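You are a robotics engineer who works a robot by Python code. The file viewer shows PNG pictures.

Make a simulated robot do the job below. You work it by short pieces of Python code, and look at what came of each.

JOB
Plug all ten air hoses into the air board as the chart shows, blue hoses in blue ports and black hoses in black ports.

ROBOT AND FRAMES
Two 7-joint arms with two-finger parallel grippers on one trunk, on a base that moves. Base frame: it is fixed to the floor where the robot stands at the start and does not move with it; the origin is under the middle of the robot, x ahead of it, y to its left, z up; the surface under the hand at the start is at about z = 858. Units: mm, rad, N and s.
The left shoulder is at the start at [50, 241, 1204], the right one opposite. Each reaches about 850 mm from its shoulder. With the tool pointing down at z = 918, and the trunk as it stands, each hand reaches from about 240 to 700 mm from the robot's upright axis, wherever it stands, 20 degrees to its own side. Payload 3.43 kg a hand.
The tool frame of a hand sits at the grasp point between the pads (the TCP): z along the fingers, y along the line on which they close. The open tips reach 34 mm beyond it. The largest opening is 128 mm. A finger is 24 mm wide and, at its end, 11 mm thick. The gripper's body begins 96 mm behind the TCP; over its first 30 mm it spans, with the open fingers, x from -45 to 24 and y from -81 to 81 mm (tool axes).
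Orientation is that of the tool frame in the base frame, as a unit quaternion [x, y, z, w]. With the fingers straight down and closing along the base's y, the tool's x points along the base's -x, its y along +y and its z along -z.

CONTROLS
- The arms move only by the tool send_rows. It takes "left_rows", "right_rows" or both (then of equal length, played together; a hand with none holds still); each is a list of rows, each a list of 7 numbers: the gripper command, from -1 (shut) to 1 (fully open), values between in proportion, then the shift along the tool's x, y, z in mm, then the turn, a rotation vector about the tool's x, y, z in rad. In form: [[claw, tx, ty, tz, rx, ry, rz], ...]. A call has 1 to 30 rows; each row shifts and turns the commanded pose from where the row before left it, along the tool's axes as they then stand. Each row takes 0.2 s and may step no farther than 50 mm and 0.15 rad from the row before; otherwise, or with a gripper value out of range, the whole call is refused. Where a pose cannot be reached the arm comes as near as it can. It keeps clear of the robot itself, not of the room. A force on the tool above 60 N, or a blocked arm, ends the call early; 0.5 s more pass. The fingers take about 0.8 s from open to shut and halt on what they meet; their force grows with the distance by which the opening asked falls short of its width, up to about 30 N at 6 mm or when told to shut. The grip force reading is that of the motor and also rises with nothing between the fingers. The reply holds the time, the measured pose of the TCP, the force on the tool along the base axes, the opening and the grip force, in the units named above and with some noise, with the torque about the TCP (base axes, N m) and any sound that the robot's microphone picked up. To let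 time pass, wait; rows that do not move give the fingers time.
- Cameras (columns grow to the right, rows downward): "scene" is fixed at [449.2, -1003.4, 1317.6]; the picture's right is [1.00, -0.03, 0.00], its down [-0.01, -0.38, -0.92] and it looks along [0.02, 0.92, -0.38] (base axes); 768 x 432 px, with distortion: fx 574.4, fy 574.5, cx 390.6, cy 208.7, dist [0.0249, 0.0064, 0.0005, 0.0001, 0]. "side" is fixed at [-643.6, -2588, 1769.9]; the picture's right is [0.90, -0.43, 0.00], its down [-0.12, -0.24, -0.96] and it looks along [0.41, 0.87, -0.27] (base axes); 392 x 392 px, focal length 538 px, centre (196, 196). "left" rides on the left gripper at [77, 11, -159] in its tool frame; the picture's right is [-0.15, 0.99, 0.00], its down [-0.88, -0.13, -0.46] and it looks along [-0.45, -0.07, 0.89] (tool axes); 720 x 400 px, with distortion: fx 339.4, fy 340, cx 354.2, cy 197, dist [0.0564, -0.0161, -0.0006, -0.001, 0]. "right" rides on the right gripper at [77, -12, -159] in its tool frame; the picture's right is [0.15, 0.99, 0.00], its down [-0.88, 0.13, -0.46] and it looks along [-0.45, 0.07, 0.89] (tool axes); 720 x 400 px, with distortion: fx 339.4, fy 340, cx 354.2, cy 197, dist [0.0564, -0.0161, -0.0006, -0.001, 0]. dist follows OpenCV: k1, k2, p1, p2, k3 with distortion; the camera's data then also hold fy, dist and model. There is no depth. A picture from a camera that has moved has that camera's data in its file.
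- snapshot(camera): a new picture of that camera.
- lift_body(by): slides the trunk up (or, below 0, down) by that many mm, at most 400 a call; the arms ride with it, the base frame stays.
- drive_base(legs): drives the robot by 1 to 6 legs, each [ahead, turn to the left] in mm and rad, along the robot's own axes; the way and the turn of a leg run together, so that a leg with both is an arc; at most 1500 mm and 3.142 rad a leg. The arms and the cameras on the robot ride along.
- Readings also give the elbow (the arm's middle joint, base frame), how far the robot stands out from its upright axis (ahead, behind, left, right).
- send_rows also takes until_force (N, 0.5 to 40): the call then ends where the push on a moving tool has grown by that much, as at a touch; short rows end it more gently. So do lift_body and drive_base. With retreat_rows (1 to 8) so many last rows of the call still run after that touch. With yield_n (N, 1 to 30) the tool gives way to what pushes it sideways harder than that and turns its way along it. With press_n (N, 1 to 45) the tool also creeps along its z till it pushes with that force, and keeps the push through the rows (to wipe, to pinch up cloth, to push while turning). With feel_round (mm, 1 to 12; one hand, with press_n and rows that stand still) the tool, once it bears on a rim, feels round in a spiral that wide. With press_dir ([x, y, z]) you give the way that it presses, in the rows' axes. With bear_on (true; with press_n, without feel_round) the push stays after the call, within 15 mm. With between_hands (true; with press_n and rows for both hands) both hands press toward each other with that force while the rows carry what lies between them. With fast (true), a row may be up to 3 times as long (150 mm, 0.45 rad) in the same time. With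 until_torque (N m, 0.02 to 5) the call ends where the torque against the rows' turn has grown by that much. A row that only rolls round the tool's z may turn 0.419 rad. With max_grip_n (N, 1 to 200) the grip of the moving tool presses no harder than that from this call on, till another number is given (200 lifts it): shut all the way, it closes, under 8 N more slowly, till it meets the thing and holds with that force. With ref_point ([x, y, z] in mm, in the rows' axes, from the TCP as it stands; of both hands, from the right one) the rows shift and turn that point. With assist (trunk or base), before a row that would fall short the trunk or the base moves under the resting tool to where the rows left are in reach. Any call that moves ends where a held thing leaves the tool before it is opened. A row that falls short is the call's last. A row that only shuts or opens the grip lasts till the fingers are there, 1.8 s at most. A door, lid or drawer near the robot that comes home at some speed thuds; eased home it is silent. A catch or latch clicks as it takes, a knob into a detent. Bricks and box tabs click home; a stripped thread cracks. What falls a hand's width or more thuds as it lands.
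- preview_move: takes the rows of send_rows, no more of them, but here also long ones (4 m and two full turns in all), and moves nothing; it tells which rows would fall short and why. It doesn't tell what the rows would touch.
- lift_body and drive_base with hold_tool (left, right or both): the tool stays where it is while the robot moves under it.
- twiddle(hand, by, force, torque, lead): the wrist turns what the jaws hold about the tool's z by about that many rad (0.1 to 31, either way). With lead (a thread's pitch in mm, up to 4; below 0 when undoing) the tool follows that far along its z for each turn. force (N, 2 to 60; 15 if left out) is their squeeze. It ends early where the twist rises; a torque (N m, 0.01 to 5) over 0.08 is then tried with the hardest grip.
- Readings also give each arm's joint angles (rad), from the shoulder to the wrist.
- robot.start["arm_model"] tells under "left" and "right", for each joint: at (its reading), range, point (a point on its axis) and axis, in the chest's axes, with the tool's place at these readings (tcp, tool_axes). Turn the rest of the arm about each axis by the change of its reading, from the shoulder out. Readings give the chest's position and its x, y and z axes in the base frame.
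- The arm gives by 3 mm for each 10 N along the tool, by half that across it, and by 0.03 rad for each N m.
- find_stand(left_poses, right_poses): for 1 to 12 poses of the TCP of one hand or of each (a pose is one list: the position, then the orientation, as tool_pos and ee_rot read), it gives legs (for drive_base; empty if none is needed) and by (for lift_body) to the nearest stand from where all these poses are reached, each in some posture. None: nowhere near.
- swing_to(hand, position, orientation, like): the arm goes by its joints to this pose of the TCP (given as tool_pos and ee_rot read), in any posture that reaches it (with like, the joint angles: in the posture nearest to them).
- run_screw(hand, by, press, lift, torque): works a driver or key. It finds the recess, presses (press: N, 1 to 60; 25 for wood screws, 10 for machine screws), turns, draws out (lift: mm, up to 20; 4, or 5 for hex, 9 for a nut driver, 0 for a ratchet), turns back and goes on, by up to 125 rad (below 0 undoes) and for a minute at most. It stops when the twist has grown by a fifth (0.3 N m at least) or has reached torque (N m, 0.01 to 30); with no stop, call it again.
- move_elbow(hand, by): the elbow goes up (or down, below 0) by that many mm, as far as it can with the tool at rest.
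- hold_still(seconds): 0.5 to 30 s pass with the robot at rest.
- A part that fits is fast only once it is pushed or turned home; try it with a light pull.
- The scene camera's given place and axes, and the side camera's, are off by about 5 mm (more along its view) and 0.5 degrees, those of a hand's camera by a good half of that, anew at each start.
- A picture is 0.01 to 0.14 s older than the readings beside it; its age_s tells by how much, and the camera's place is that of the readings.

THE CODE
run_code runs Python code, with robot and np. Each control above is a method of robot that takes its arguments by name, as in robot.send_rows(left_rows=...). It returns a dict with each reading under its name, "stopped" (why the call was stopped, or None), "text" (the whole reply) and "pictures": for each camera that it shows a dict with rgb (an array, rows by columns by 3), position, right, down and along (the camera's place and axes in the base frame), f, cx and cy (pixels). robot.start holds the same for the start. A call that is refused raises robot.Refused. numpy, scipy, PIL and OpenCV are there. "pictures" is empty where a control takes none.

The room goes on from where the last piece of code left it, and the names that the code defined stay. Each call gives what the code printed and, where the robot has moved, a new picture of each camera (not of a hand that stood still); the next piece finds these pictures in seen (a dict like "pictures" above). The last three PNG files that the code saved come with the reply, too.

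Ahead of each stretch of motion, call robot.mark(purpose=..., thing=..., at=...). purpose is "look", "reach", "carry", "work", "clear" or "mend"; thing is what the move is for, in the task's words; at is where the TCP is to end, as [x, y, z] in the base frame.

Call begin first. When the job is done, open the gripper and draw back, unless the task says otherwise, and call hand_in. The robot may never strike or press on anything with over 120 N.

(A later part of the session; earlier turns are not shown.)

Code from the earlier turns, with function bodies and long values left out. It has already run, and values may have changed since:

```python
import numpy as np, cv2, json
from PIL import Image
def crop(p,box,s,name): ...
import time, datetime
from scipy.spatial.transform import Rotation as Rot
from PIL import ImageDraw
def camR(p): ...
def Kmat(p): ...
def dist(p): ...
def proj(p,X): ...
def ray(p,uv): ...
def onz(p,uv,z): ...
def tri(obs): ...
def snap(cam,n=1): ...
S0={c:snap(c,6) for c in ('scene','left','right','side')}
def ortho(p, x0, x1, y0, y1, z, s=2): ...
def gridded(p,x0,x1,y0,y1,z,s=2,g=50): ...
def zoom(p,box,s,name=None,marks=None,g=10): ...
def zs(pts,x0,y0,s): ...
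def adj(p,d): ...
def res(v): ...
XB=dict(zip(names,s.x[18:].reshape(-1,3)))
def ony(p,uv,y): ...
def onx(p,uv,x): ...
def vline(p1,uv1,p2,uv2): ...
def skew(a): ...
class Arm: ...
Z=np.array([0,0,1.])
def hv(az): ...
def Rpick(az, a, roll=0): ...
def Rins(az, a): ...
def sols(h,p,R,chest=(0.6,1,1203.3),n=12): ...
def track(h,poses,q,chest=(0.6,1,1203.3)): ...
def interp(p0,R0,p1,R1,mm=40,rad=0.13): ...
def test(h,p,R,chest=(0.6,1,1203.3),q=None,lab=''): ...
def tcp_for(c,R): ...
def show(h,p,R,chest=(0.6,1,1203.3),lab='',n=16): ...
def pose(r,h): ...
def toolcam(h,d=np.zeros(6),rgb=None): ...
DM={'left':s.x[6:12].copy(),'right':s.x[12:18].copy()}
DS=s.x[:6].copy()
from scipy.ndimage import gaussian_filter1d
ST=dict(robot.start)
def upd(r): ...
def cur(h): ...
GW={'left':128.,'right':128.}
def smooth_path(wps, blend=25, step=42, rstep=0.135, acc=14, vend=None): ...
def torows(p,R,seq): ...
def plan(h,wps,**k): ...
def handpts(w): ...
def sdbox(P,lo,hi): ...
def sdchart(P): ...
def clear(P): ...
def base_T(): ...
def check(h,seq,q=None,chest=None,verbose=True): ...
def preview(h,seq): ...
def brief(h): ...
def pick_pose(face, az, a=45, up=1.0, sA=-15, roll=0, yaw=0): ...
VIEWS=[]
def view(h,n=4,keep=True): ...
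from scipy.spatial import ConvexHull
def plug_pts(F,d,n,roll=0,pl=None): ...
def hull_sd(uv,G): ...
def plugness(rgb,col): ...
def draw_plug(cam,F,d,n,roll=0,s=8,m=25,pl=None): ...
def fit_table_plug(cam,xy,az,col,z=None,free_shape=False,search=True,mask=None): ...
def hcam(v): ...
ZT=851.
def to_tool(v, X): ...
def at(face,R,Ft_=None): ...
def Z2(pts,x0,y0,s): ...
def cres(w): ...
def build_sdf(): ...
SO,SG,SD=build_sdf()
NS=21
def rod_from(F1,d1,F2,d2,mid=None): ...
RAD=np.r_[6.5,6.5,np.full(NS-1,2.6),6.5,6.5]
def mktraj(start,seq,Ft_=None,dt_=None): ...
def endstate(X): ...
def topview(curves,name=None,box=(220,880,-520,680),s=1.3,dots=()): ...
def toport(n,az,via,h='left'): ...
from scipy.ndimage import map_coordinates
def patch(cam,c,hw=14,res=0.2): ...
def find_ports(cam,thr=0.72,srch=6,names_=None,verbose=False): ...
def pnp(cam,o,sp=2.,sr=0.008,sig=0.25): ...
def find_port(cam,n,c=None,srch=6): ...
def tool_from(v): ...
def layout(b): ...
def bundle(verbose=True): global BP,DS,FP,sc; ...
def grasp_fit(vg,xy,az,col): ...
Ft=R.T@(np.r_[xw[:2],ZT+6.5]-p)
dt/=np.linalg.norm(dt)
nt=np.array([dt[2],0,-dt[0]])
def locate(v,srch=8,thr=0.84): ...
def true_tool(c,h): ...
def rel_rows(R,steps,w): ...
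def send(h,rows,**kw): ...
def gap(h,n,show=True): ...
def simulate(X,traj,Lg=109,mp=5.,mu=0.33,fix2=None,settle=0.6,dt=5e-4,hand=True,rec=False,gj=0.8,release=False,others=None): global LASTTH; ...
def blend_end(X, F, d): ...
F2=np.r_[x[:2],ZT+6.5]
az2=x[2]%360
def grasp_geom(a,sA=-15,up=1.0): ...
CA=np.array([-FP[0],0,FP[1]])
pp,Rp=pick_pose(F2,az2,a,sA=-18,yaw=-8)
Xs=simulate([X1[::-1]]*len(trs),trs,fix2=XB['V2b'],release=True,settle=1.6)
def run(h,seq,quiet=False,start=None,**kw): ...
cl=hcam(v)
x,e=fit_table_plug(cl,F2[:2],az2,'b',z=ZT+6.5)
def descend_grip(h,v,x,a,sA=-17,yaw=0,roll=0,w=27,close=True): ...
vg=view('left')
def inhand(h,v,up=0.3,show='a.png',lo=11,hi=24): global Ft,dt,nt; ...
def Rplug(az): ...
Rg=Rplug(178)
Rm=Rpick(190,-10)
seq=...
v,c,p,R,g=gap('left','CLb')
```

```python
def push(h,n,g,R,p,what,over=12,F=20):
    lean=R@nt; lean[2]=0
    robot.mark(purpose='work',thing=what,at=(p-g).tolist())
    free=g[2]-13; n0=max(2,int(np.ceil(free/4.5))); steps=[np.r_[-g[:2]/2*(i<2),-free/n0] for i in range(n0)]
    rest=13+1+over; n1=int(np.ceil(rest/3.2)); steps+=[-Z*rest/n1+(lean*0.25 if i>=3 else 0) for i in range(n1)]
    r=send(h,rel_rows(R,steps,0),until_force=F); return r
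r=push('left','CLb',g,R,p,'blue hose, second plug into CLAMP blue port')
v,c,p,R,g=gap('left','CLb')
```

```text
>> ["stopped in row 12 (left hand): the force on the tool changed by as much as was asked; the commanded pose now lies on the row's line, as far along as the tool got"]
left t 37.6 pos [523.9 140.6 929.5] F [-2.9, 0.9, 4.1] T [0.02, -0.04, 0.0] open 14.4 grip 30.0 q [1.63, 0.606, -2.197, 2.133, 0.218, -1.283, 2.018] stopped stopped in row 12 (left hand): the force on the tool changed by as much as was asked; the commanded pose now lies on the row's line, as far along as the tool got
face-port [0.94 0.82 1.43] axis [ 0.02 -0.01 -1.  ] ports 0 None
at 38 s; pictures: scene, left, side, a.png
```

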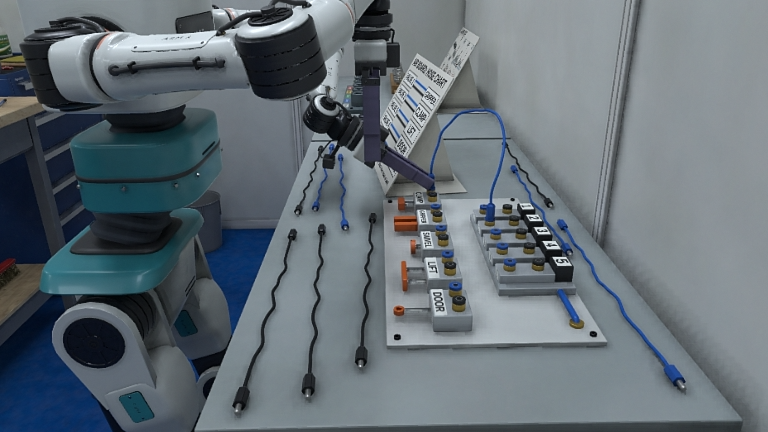

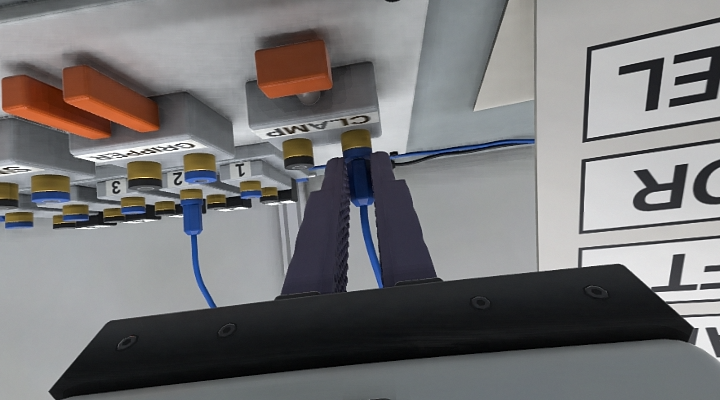

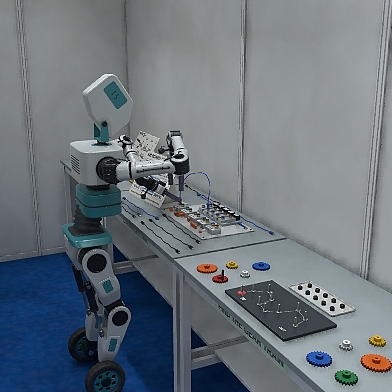

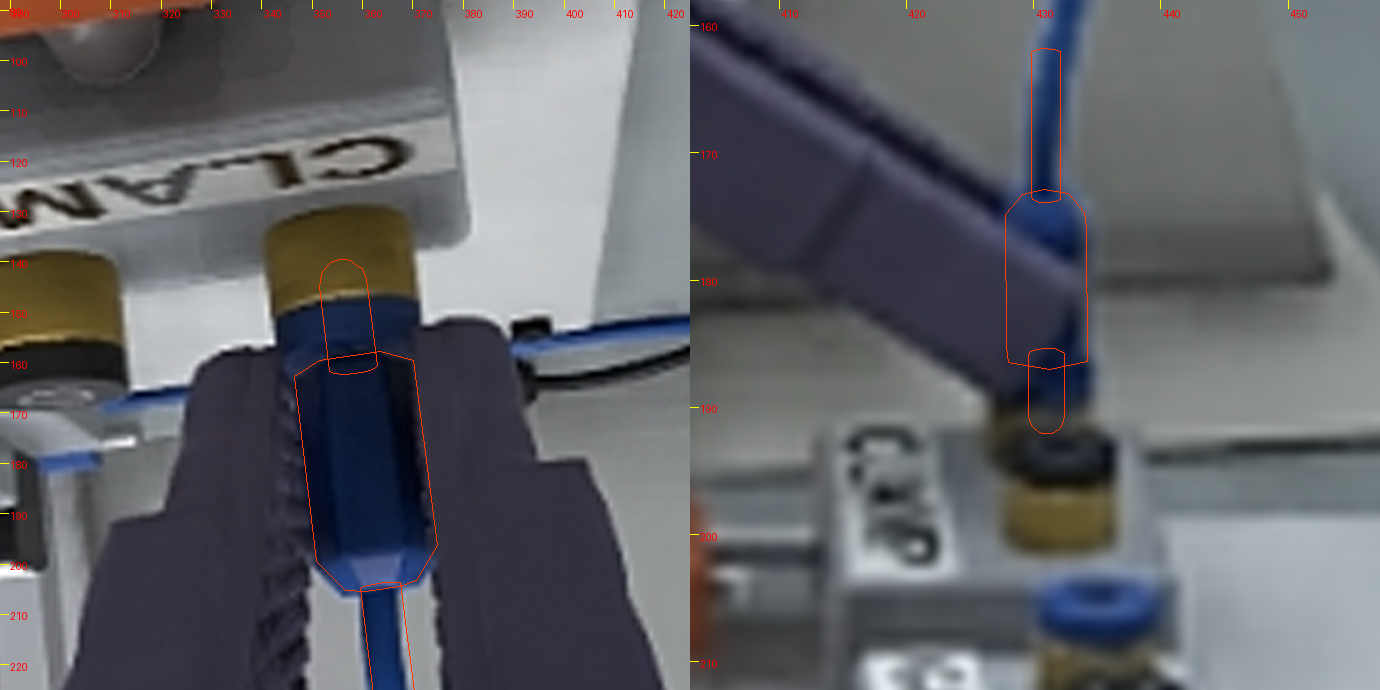

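```python
def ringpts(n,z,r=9.4,N=48): t=np.arange(N+1)*2*np.pi/N; return XB[n]+np.c_[r*np.cos(t),r*np.sin(t),np.full(N+1,z)]
def overlay(cam,box,s,ns,gam=0.6):
    q=dict(cam); q['rgb']=(255*(cam['rgb']/255.)**gam).astype(np.uint8); im=zoom(q,box,s); d=ImageDraw.Draw(im)
    for n in ns:
        for z in (0,-6,-17):
            u=(proj(cam,ringpts(n,z))-box[:2])*s
            for a_ in u: d.point(tuple(a_),fill=(255,0,0)); d.ellipse([a_[0]-1,a_[1]-1,a_[0]+1,a_[1]+1],fill=(255,0,0))
    return im
overlay(c,(275,120,395,215),12,['CLb','CLk']).save('a.png')
overlay(c,(165,140,225,225),12,['V2b','GRb']).save('b.png')
vh=VIEWS[-2]; ch=locate(vh)[0]; overlay(ch,(275,85,395,180),12,['CLb','CLk']).save('c.png')
```

```text
at 38 s; pictures: a.png, b.png, c.png
```

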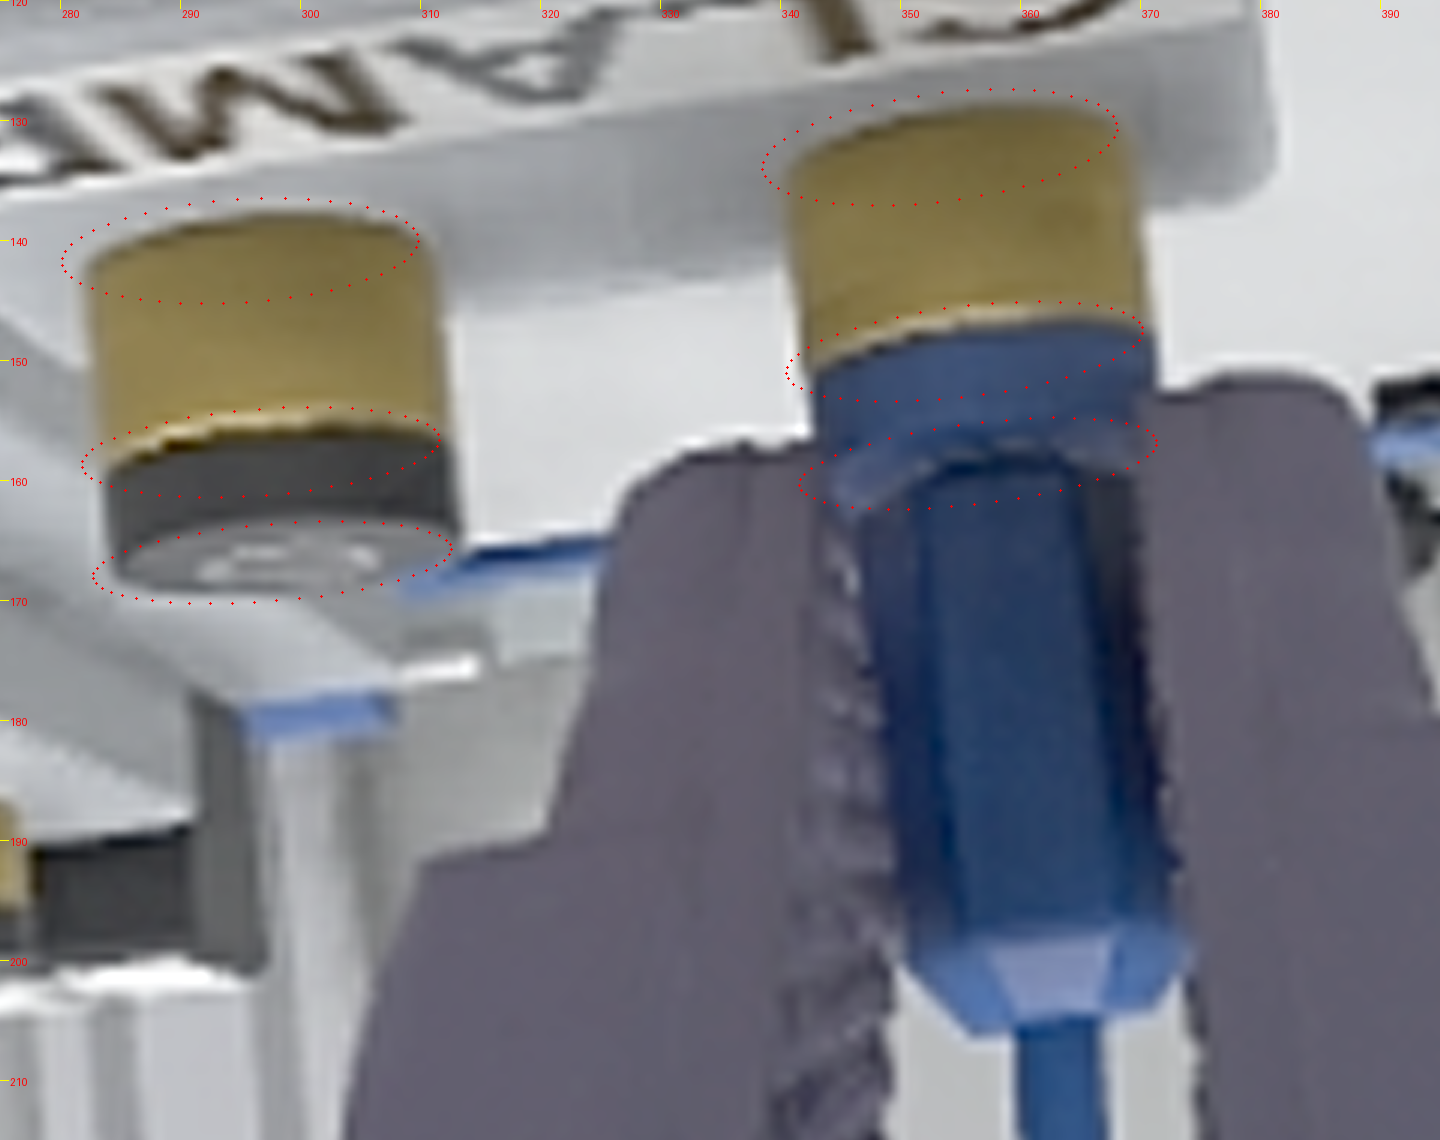

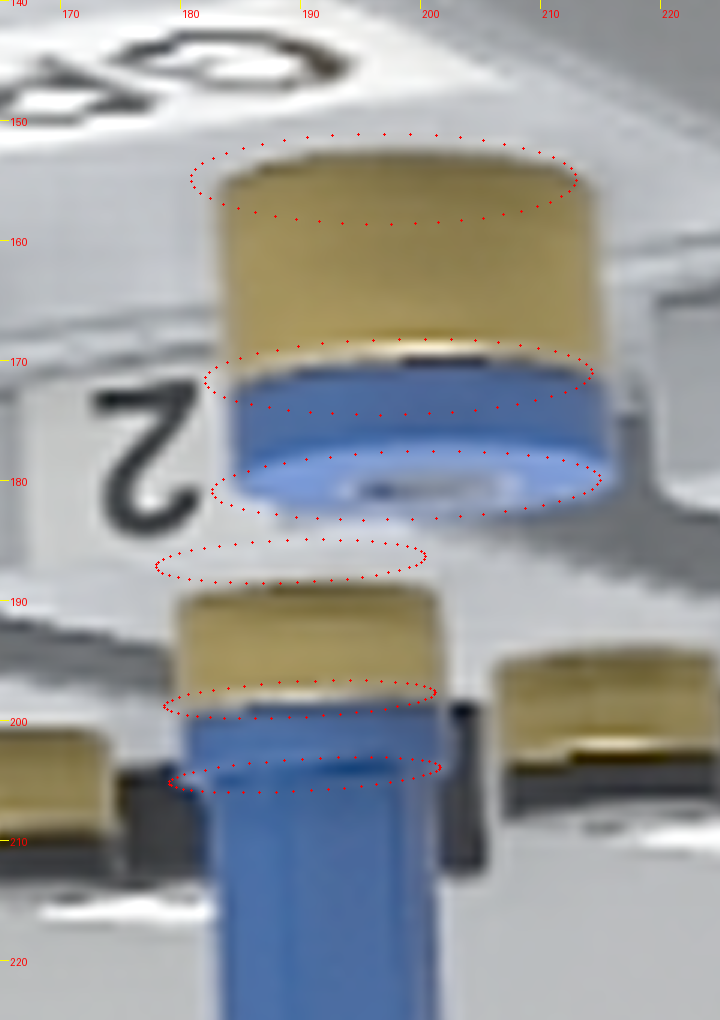

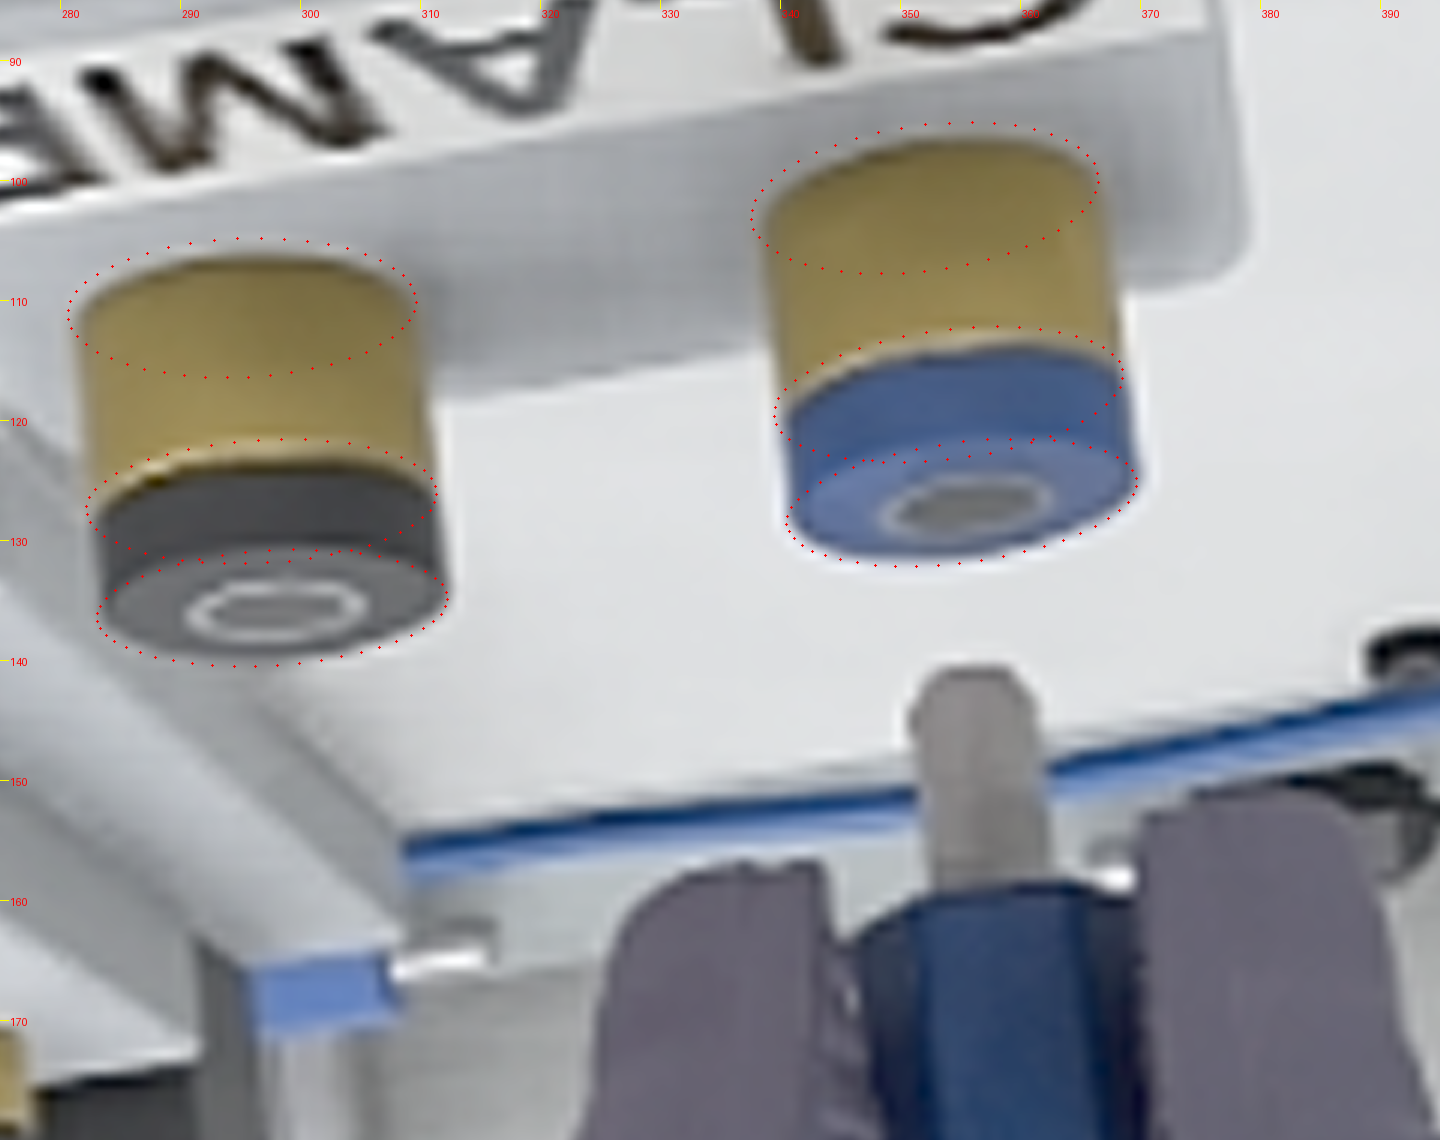

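```python
robot.mark(purpose='mend',thing='blue hose, second plug: grip higher and push home',at=(p+Z*2).tolist())
r=send('left',rel_rows(R,[Z*0],19))
r=send('left',rel_rows(R,[Z*3.5+hv(178)*0.5,Z*3],19))
r=send('left',rel_rows(R,[Z*0],0))
r=send('left',rel_rows(R,[-Z*3+hv(178)*0.3]*6,0),until_force=24)
v=view('left'); overlay(hcam(v),(275,120,395,215),12,['CLb','CLk']).save('a.png')
```

```text
left t 39.0 pos [523.8 140.7 929.6] F [0.1, 0.2, 1.3] T [0.03, -0.03, 0.0] open 18.5 grip 0.1 q [1.628, 0.607, -2.196, 2.135, 0.218, -1.286, 2.018] stopped None
left t 39.7 pos [523.3 140.8 935.7] F [-0.3, -0.4, 1.2] T [0.02, -0.01, 0.02] open 18.5 grip 0.2 q [1.648, 0.614, -2.183, 2.143, 0.258, -1.274, 1.997] stopped None
left t 40.5 pos [523.3 140.8 935.8] F [0.9, 0.2, -0.1] T [-0.01, 0.01, -0.04] open 14.6 grip 30.2 q [1.648, 0.614, -2.183, 2.143, 0.258, -1.274, 1.995] stopped None
  >> ['heard: snap', "stopped in row 6 (left hand): the force on the tool changed by as much as was asked; the commanded pose now lies on the row's line, as far along as the tool got"]
left t 42.6 pos [522.8 139.8 931.8] F [-2.0, 0.8, 2.6] T [0.02, 0.03, 0.02] open 14.6 grip 30.2 q [1.606, 0.614, -2.182, 2.142, 0.185, -1.311, 2.016] stopped stopped in row 6 (left hand): the force on the tool changed by as much as was asked; the commanded pose now lies on the row's line, as far along as the tool got
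at 43 s; pictures: scene, side, a.png
```

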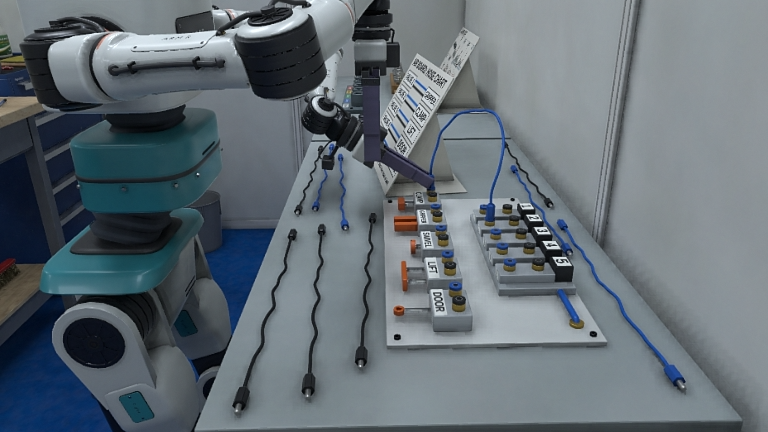

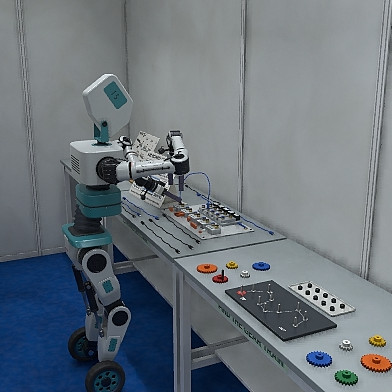

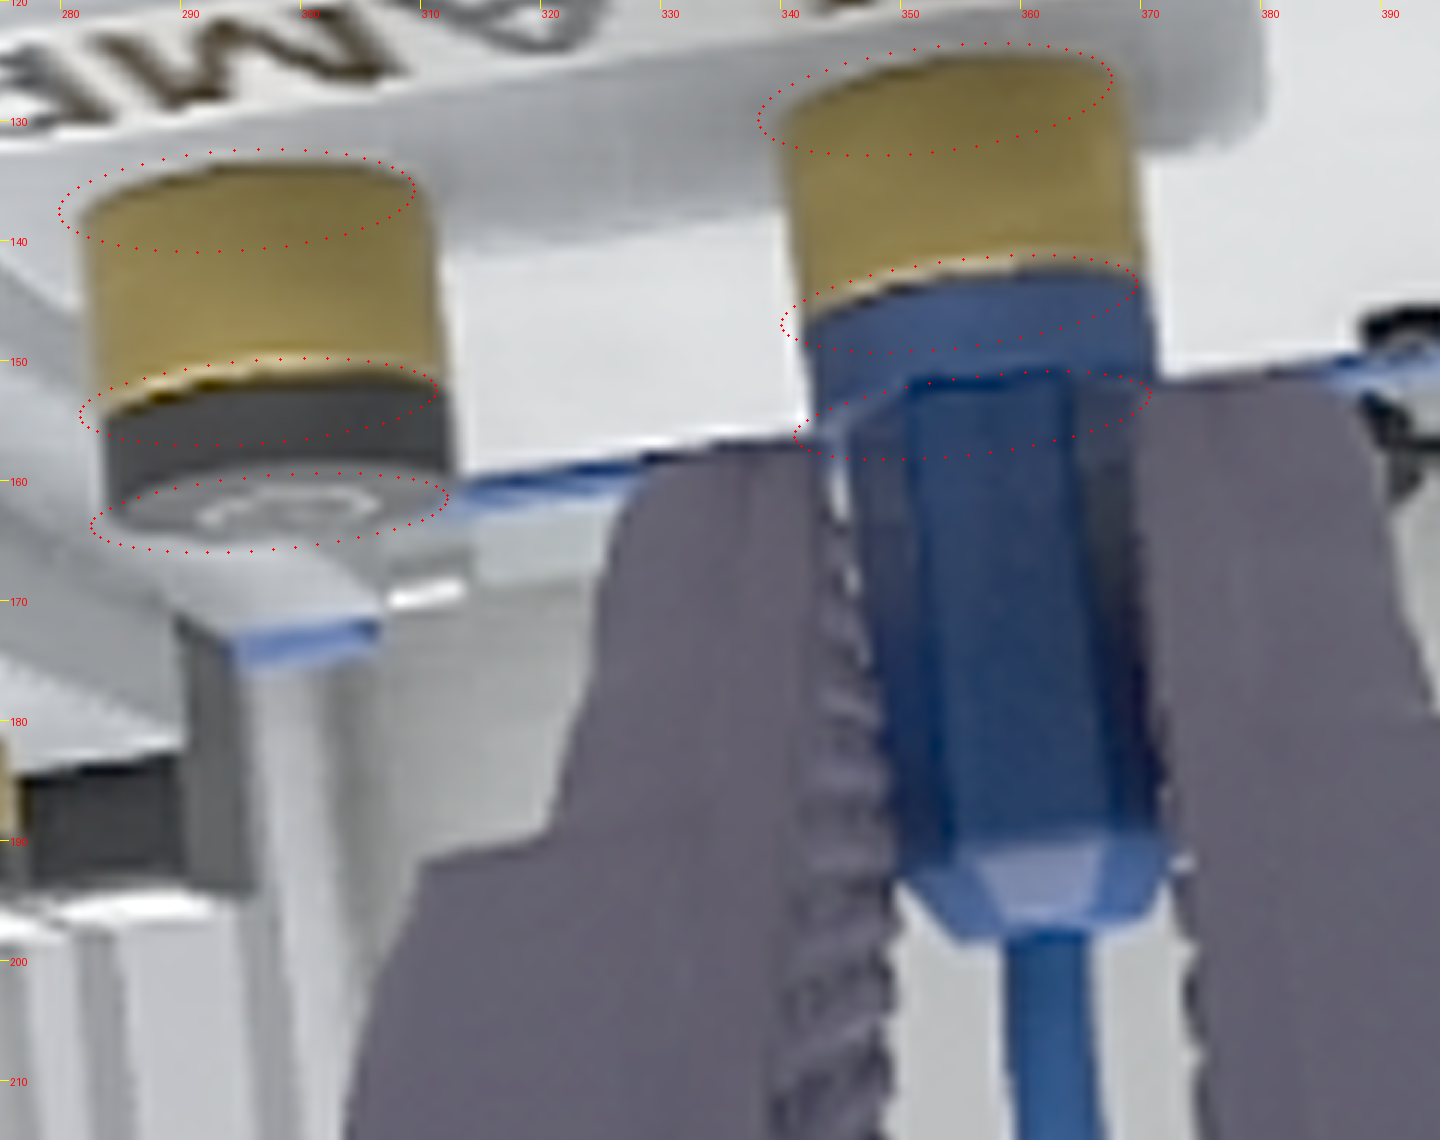

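```python
import shutil; print(shutil.which('gcc'),shutil.which('cc'),shutil.which('clang'))
try:
    import numba; print('numba')
except Exception as e: print('no numba')
import os; print(os.cpu_count())
vs=snap('scene',4); scv=adj(vs,DS); vr=view('right')
vv=[w for w in VIEWS if w['h']=='left']
vmid=[w for w in vv if abs(w['t']-26.9)<.1][0]; vend=VIEWS[0]
PLG={}
for nm,w,xy,az,col in [('B2-',vmid,(376,38),-85,'b'),('B3-',vmid,(307,138),-90,'b'),('K4-',vmid,(272,121),-90,'k'),('K2+',vmid,(329,39),92,'k'),('K3+',vmid,(276,19),90,'k'),
                     ('K1+',vr,(427,91),89,'k'),('K1-',vr,(418,-390),-90,'k'),('B3+',VIEWS[1],(307,630),90,'b'),('K4+',VIEWS[1],(278,608),90,'k'),('B2+',S0['left'],(336,517),95,'b')]:
    x,e=fit_table_plug(hcam(w),xy,az,col,z=ZT+6.5); PLG[nm]=x; print(nm,x,round(e,2))
for nm,xy,az,col in [('K2-',(357,-452),-86,'k'),('K3-',(281,-474),-90,'k'),('B5-',(801,-447),-90,'b'),('B5+',(801,35),90,'b'),('B4-',(777,-95),-90,'b'),('B4+',(785,385),88,'b'),('K5-',(807,130),-90,'k'),('K5+',(807,612),90,'k')]:
    x,e=fit_table_plug(scv,xy,az,col,z=ZT+6.5); PLG[nm]=x; print(nm,x,round(e,2))
for k in ('B2','B3','K4','K1','K2','K3','B5','B4','K5'): print(k,np.linalg.norm(PLG[k+'+'][:2]-PLG[k+'-'][:2]).round(1))
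print(ST['chest position'],ST['trunk travel left (down, up)'])
zoom(vs,(400,80,600,280),6,'a.png',g=20,marks=proj(scv,Xs[1]))
```

```text
None None None
no numba
2
B2- [374.79  36.63 -83.99] 0.09
B3- [304.82 139.63 -89.12] 0.1
K4- [270.41 122.89 -94.83] 0.39
K2+ [331.43  38.33  86.58] 0.35
K3+ [274.04  17.64  94.2 ] 0.38
K1+ [430.78  92.83  86.87] 0.18
K1- [ 419.19 -383.46  -91.12] 0.24
B3+ [303.53 625.96  96.14] 0.35
K4+ [274.25 605.9   98.74] 0.38
B2+ [335.5  521.13  95.09] 0.07
K2- [ 355.95 -445.73  -86.26] 0.22
K3- [ 279.28 -467.63  -87.16] 0.24
B5- [ 808.15 -433.56  -88.51] 0.21
B5+ [806.79  49.63  90.54] 0.1
B4- [786.35 -73.04 -81.22] 0.52
B4+ [787.5  400.5   91.78] 0.17
K5- [811.27 142.37 -87.05] 0.22
K5+ [809.9  613.31  90.93] 0.35
B2 486.1
B3 486.3
K4 483.0
K1 476.4
K2 484.7
K3 485.3
B5 483.2
B4 473.5
K5 470.9
[-1.7, -1.1, 1211.0] [-382.0, 19.0]
at 43 s; pictures: a.png
```

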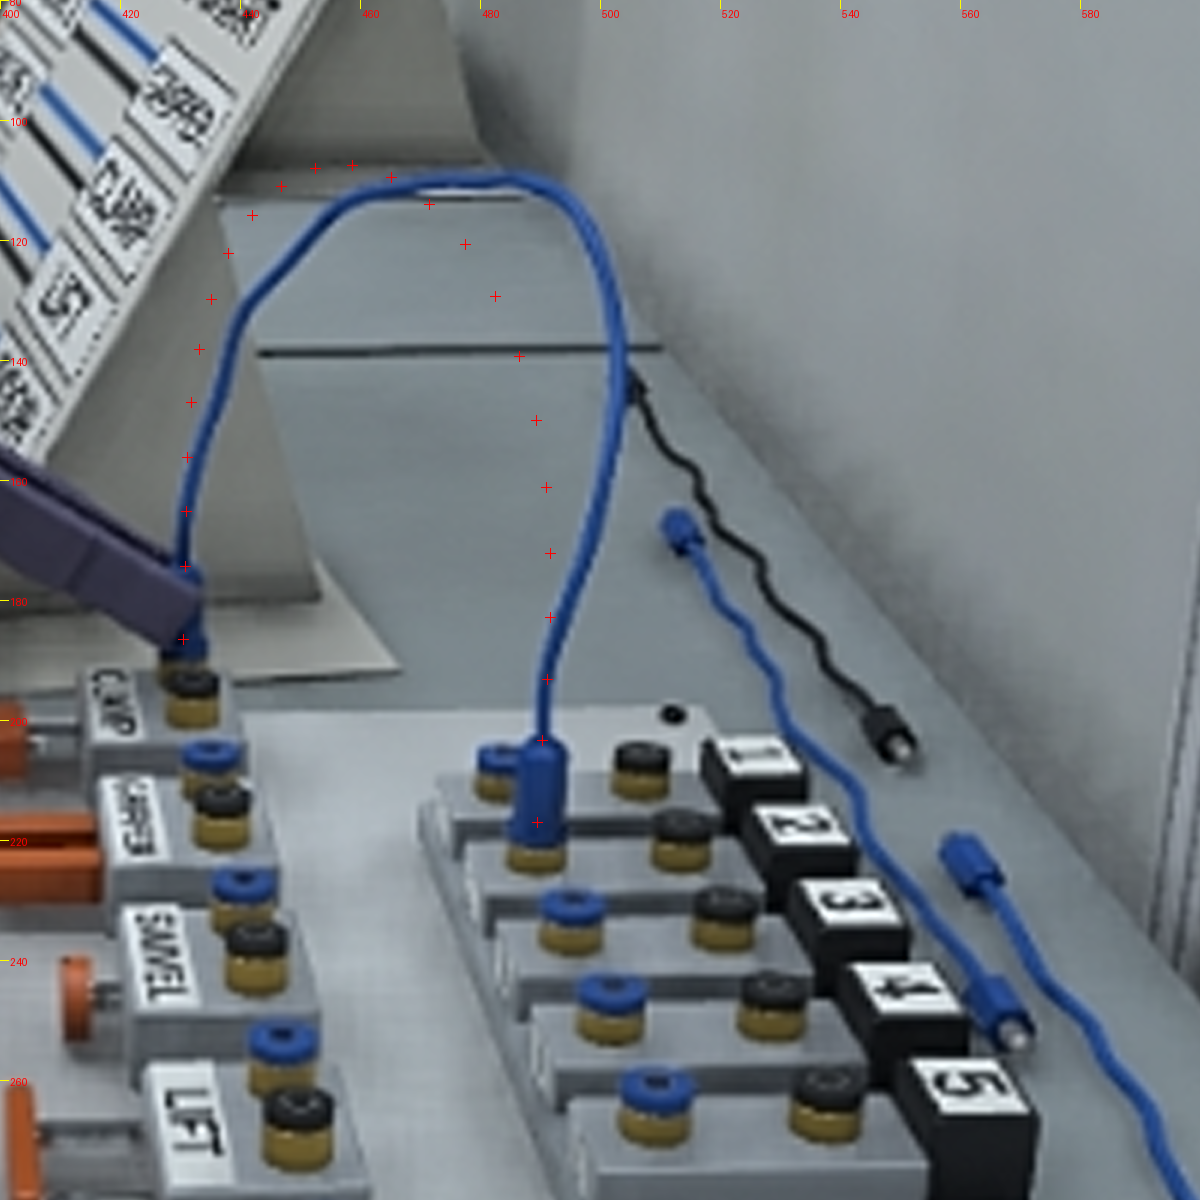

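```python
from scipy.spatial import cKDTree
LH=433.; lseg=LH/NS; RL=np.r_[27.5,np.full(NS,lseg),27.5]
HBX=[((-12,-62,-172),(24,62,-96)),((-26,-62,-150),(24,62,-96)),((-45,-17,-150),(-20,17,-110)),((62,-30,-180),(100,30,-150)),((20,-12,-195),(80,12,-172)),((-38,-38,-275),(38,38,-172))]
class World:
    def __init__(s): s.X={}; s.end={}; s.Th={}; s.col={}
    def copy(s):
        w=World(); w.X={k:v.copy() for k,v in s.X.items()}; w.end={k:list(v) for k,v in s.end.items()}; w.Th=dict(s.Th); return w
    def step(s,hands,names=None,Lg=107,mp=5.,mu=0.33,gj=0.8,settle=0.8,dt=5e-4,rep=True):
        # hands: {hand: list of (p,R,w)} incl. start; ends: None free, 'port name', or (hand,Ft,dt)
        names=names or list(s.X); X=np.array([s.X[k] for k in names]); B=len(X); V=np.zeros_like(X); g=9810.; n_=NS+3
        m=np.ones((B,n_,1)); m[:,[0,1,-2,-1],0]=mp/2+.25; EI=g*Lg**3/lseg; kb=EI/lseg*np.r_[2,np.ones(NS-1),2][None,:,None]
        both=np.array([all(e is not None for e in s.end[k]) for k in names]); kt=EI*gj/LH*both; Th=np.array([s.Th.get(k,0.) for k in names])*both
        n=max([len(t) for t in hands.values()]+[1])+int(settle/0.2); H={h:list(t)+[t[-1]]*(n-len(t)) for h,t in hands.items()}
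        fixed=[(b,e,s.end[k][e]) for b,k in enumerate(names) for e in (0,1) if s.end[k][e] is not None]
        ns=int(0.2/dt); lim=np.array(SD.shape[:3])-1; sid=np.arange(B*(n_-1)); sb=sid//(n_-1); sj=sid%(n_-1); srad=np.where((sj==0)|(sj==n_-2),7,3.)
        touch={k:0. for k in names}; X0=X.copy(); disp=np.zeros(B); tens=np.zeros(B); zmin=np.full(B,1e9)
        for k in range(n-1):
            om={h:Rot.from_matrix(t[k+1][1]@t[k][1].T).as_rotvec()/0.2 for h,t in H.items()}
            for j in range(ns):
                u=(j+1)/ns
                if j%2==0: HP={h:(t[k][0]*(1-u)+t[k+1][0]*u,t[k][1]*(1-u)+t[k+1][1]*u,max(14,t[k][2]*(1-u)+t[k+1][2]*u)) for h,t in H.items()}
                E=X[:,1:]-X[:,:-1]; l=np.sqrt((E*E).sum(-1,keepdims=True)); T=E/l; dV=V[:,1:]-V[:,:-1]; dl=(dV*T).sum(-1,keepdims=True)
                fe=T*(6e5*(l-RL[None,:,None])+150*dl); Td=(dV-dl*T)/l; TT=T+0.002*Td
                dT=kb*(TT[:,1:]-TT[:,:-1]); gT=np.zeros_like(T); gT[:,1:]+=dT; gT[:,:-1]-=dT
                fe+=(gT-(gT*T).sum(-1,keepdims=True)*T)/l
                a_,b_=T[:,:-1],T[:,1:]; kbn=(a_[...,[1,2,0]]*b_[...,[2,0,1]]-a_[...,[2,0,1]]*b_[...,[1,2,0]])/(1+(a_*b_).sum(-1,keepdims=True))
                ge=np.zeros_like(T); ge[:,1:]+=kbn; ge[:,:-1]+=kbn; ge/=l; fe+=ge*(kt*Th)[:,None,None]
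                f=np.zeros_like(X); f[:,:-1]+=fe; f[:,1:]-=fe; f[...,2]-=m[...,0]*g; f-=4*V*m
                if j%20==0:
                    Mid=((X[:,1:]+X[:,:-1])/2).reshape(-1,3); pr=cKDTree(Mid).query_pairs(34,output_type='ndarray'); pr=pr[(sb[pr[:,0]]!=sb[pr[:,1]])|(abs(pr[:,0]-pr[:,1])>3)]
                    ia=pr[:,0]+sb[pr[:,0]]; ib=pr[:,1]+sb[pr[:,1]]; rs=srad[pr[:,0]]+srad[pr[:,1]]
                if j%2==0:
                    fc=np.zeros((B*n_,3)); Xf=X.reshape(-1,3); Vf=V.reshape(-1,3)
                    if len(pr):
                        d1=Xf[ia+1]-Xf[ia]; d2=Xf[ib+1]-Xf[ib]; r_=Xf[ia]-Xf[ib]; A=(d1*d1).sum(1); Ee=(d2*d2).sum(1); Fq=(d2*r_).sum(1); Cq=(d1*r_).sum(1); Bq=(d1*d2).sum(1)
                        s1=np.clip((Bq*Fq-Cq*Ee)/(A*Ee-Bq*Bq+1e-3),0,1); t1=np.clip((Bq*s1+Fq)/Ee,0,1); s1=np.clip((Bq*t1-Cq)/A,0,1)
                        e=r_+d1*s1[:,None]-d2*t1[:,None]; de=np.sqrt((e*e).sum(1))+1e-6; ok=de<rs
                        if ok.any():
                            fn=(rs-de)[ok]*8e4; nn=e[ok]/de[ok,None]; vr_=Vf[ia[ok]]-Vf[ib[ok]]; sp=np.sqrt((vr_*vr_).sum(1))+1e-6
                            ff=nn*fn[:,None]-vr_*np.minimum(150,mu*fn/sp)[:,None]
                            np.add.at(fc,ia[ok],ff*(1-s1[ok,None])); np.add.at(fc,ia[ok]+1,ff*s1[ok,None]); np.add.at(fc,ib[ok],-ff*(1-t1[ok,None])); np.add.at(fc,ib[ok]+1,-ff*t1[ok,None])
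                    fc=fc.reshape(X.shape); Y=np.concatenate([X,(X[:,1:]+X[:,:-1])/2],1)
                    for h,(p,R,w) in HP.items():
                        Q=(Y-p)@R; near=(abs(Q[...,0]-25)<90)&(abs(Q[...,1])<100)&(Q[...,2]<45)&(Q[...,2]>-290)
                        if near.any():
                            bx=np.array(HBX+[((-12,w/2,-96),(12,w/2+14,33)),((-12,-w/2-14,-96),(12,-w/2,33))],float); q=Q[near][:,None]
                            e=q-np.clip(q,bx[:,0]+5,bx[:,1]-5); de=np.sqrt((e*e).sum(-1,keepdims=True))+1e-6; fq=np.zeros_like(Y); fq[near]=(e/de*np.maximum(7.5-de,0)*4e4).sum(1)@R.T
                            fc+=fq[:,:n_]; fc[:,1:]+=fq[:,n_:]/2; fc[:,:-1]+=fq[:,n_:]/2
                            if j%40==0:
                                mag=np.linalg.norm(fq[:,2:n_-2].sum(1)+fq[:,n_+1:-1].sum(1),axis=1)/g
                                for b,kk in enumerate(names): touch[kk]=max(touch[kk],mag[b])
                f+=fc
                idx=np.clip(np.rint((X-SO)/SG).astype(int),0,lim); S=SD[idx[...,0],idx[...,1],idx[...,2]]; nn=S[...,1:]
                pen=np.minimum(RAD-(S[...,0]+((X-SO-idx*SG)*nn).sum(-1)),6); vn=(V*nn).sum(-1)
                fn=np.maximum((1e5*pen-300*vn)*m[...,0],0)*(pen>0)*(X[...,2]<1135); f+=nn*fn[...,None]
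                V+=f/m*dt; vt=V-(V*nn).sum(-1,keepdims=True)*nn; sp=np.sqrt((vt*vt).sum(-1))+1e-9; V-=vt*np.minimum(1,mu*fn/m[...,0]*dt/sp)[...,None]; X+=V*dt
                for b,e,en in fixed:
                    i0,i1=(0,1) if e==0 else (-1,-2)
                    if isinstance(en,str): X[b,i0]=XB[en]; X[b,i1]=XB[en]+Z*27.5; V[b,i0]=V[b,i1]=0
                    else:
                        t=H[en[0]]; Fa=t[k][0]+t[k][1]@en[1]; Fb=t[k+1][0]+t[k+1][1]@en[1]; d=(t[k][1]*(1-u)+t[k+1][1]*u)@en[2]
                        X[b,i0]=Fa*(1-u)+Fb*u; X[b,i1]=X[b,i0]-d*27.5; V[b,i0]=V[b,i1]=(Fb-Fa)/0.2; Th[b]+=(om[en[0]]@d)*dt
                Th+=(ge*(X[:,1:]-X[:,:-1]-E)).sum((1,2)); Th*=both
            disp=np.maximum(disp,np.linalg.norm(X-X0,axis=2).max(1)); tens=np.maximum(tens,np.median(l[...,0]-RL,axis=1)*6e5/g)
        out=[]
        for b,k in enumerate(names):
            s.X[k]=X[b]; s.Th[k]=Th[b]; held=any(isinstance(e,tuple) for e in s.end[k]); txt=''
            if held or disp[b]>12 or touch[k]>0.5:
                txt=f'{k}: moved {disp[b]:.0f} hand {touch[k]:.0f} tens {tens[b]:.0f}'+(f' twist {np.degrees(Th[b]):.0f}' if both[b] else '')
                for e in (0,1):
                    if s.end[k][e] is None: txt+=f' free{"+-"[e]} '+str(endstate(X[b] if e else X[b][::-1]))
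                out.append(txt)
        if rep: print('   '+'\n   '.join(out))
        return s
def loose(k):
    a_,b_=PLG[k+'+'],PLG[k+'-']; F1=np.r_[a_[:2],857.5]; F2=np.r_[b_[:2],857.5]; X=rod_from(F1,hv(a_[2]),F2,hv(b_[2])); return X
PLG['K4-'][2]=-90; PLG['K2+'][2]=92; PLG['K3+'][2]=90; PLG['B3+'][:]=(305,626,90); PLG['K4+'][:]=(276,608,90); PLG['K1+'][:]=(428,94,88); PLG['K1-'][:]=(419,-391,-90)
PLG['B4-'][:]=(782,-85,-90); PLG['B5-'][:]=(806,-436,-90); PLG['K5-'][:]=(811,135,-90); PLG['K5+'][:]=(811,620,90)
W=World()
for k in ('B2','B3','K4','K1','K2','K3','B5','B4','K5'): W.X[k]=loose(k); W.end[k]=[None,None]
W.X['B1']=Xs[1].copy(); W.X['B1'][2:-2,0]+=30*np.sin(np.linspace(0,np.pi,NS-1)); W.end['B1']=['CLb','V2b']
t0=time.time(); W.step({},settle=1.5); print(time.time()-t0,W.X['B1'][12])
ims=[]
for nm,w in [('K4-',vmid),('K2+',vmid),('K1+',vr),('K4+',VIEWS[1])]:
    x,e=fit_table_plug(hcam(w),PLG[nm][:2],PLG[nm][2],'k',z=ZT+6.5); ims.append(np.array(draw_plug(hcam(w),np.r_[x[:2],ZT+6.5],hv(x[2]),Z,m=15).resize((500,500))))
Image.fromarray(np.vstack([np.hstack(ims[:2]),np.hstack(ims[2:])])).save('a.png')
```

```text
B1: moved 32 hand 0 tens 0 twist 1
0.6367282867431641 [ 603.82   44.82 1093.16]
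at 43 s; pictures: a.png
```

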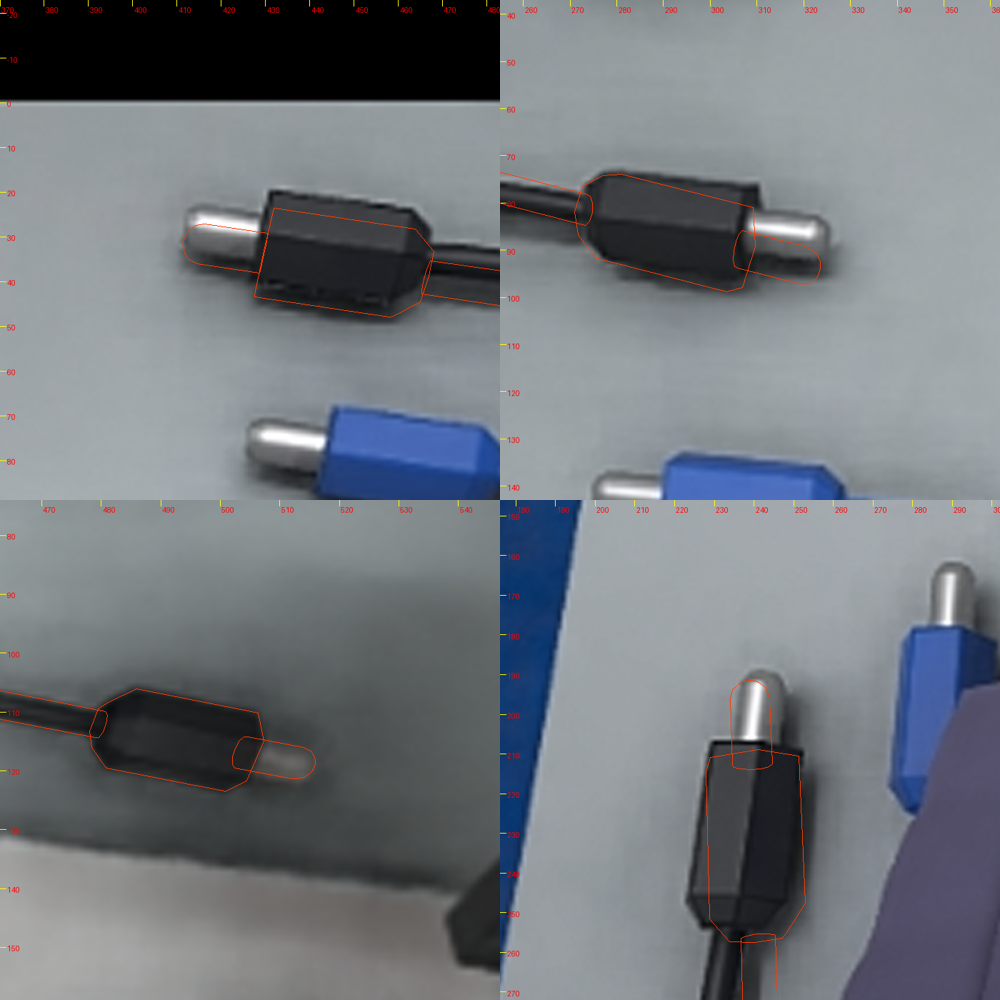

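```python
from scipy.optimize import minimize
from scipy.ndimage import gaussian_filter
def edge_score(cam,L,F,d,n,roll=0,gap=0.9):
    b,st,tb=plug_pts(F,d,n,roll); ub=proj(cam,b); us=proj(cam,st); ut=proj(cam,tb); sc_=0
    for u,excl,w in ((ub,(ut,),1.),(ut,(ub,),0.35)):
        h=u[ConvexHull(u).vertices]; e=np.roll(h,-1,0)-h; ln=np.linalg.norm(e,axis=1); nn=np.c_[e[:,1],-e[:,0]]/ln[:,None]
        t=np.linspace(.08,.92,9); P=(h[:,None]+e[:,None]*t[None,:,None]).reshape(-1,2); N=np.repeat(nn,9,0); wt=np.repeat(ln,9)/9
        for x_ in excl: wt=wt*np.clip(hull_sd(x_,P)/1.0,0,1)
        g=map_coordinates(L,(P+N*gap).T[::-1],order=1)-map_coordinates(L,(P-N*gap).T[::-1],order=1)
        sc_+=w*(wt*np.tanh(g/0.6)).sum()/ (ln.sum() if w==1 else ln.sum()*1.5)
    return sc_
def fit_plug(cam,xy,az,col='k',z=None,rng=7,rot=12):
    z=ZT+6.5 if z is None else z
    lum=cam['rgb'].astype(float)@([.3,.59,.11] if col=='k' else [.65,.35,0]); L=np.log(lum+8); L2=gaussian_filter(L,1.2)
    f=lambda v,L,g:-edge_score(cam,L,np.array([v[0],v[1],z]),hv(v[2]),Z,gap=g)
    d=hv(az)[:2]; l=np.array([-d[1],d[0]]); c=np.array(xy[:2])-d*13
    cand=[np.r_[c+d*a_+l*b_+hv(az+t)[:2]*13,az+t] for a_ in np.arange(-rng,rng+.1,3.5) for b_ in np.arange(-rng,rng+.1,1.75) for t in ((-rot,0,rot) if rot else (0,))]
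    sc_=[f(v,L2,2) for v in cand]; best=None
    for i in np.argsort(sc_)[:3]:
        v=cand[i]
        for LL,g,st in ((L2,2,1.5),(L,.9,.6)):
            o=minimize(f,v,args=(LL,g),method='Nelder-Mead',options=dict(initial_simplex=v+np.r_[np.zeros((1,3)),np.diag([st,st,3*st])],xatol=.05,fatol=1e-4)); v=o.x
        if best is None or o.fun<best[1]: best=(v,o.fun)
    return best[0],-best[1]
ims=[]; t0=time.time()
for nm,w,col in [('K4-',vmid,'k'),('K2+',vmid,'k'),('K1+',vr,'k'),('K4+',VIEWS[1],'k'),('B2-',vmid,'b'),('K3+',vmid,'k')]:
    x,e=fit_plug(hcam(w),PLG[nm][:2],PLG[nm][2],col); print(nm,x,e); PLG[nm]=x; ims.append(np.array(draw_plug(hcam(w),np.r_[x[:2],ZT+6.5],hv(x[2]),Z,m=15).resize((500,500))))
print(time.time()-t0)
Image.fromarray(np.vstack([np.hstack(ims[:3]),np.hstack(ims[3:])])).save('a.png')
```

```text
K4- [276.9  121.59 -84.32] 0.4184445964166647
K2+ [328.76  39.03  91.78] 0.6233424106534253
K1+ [430.69  92.73  86.88] 0.8609028073503244
K4+ [274.39 608.04  88.37] 0.6322323265067231
B2- [374.75  36.92 -84.82] 0.6105789337231385
K3+ [274.37  17.7   89.7 ] 0.6381478658463309
3.522930860519409
at 43 s; pictures: a.png
```

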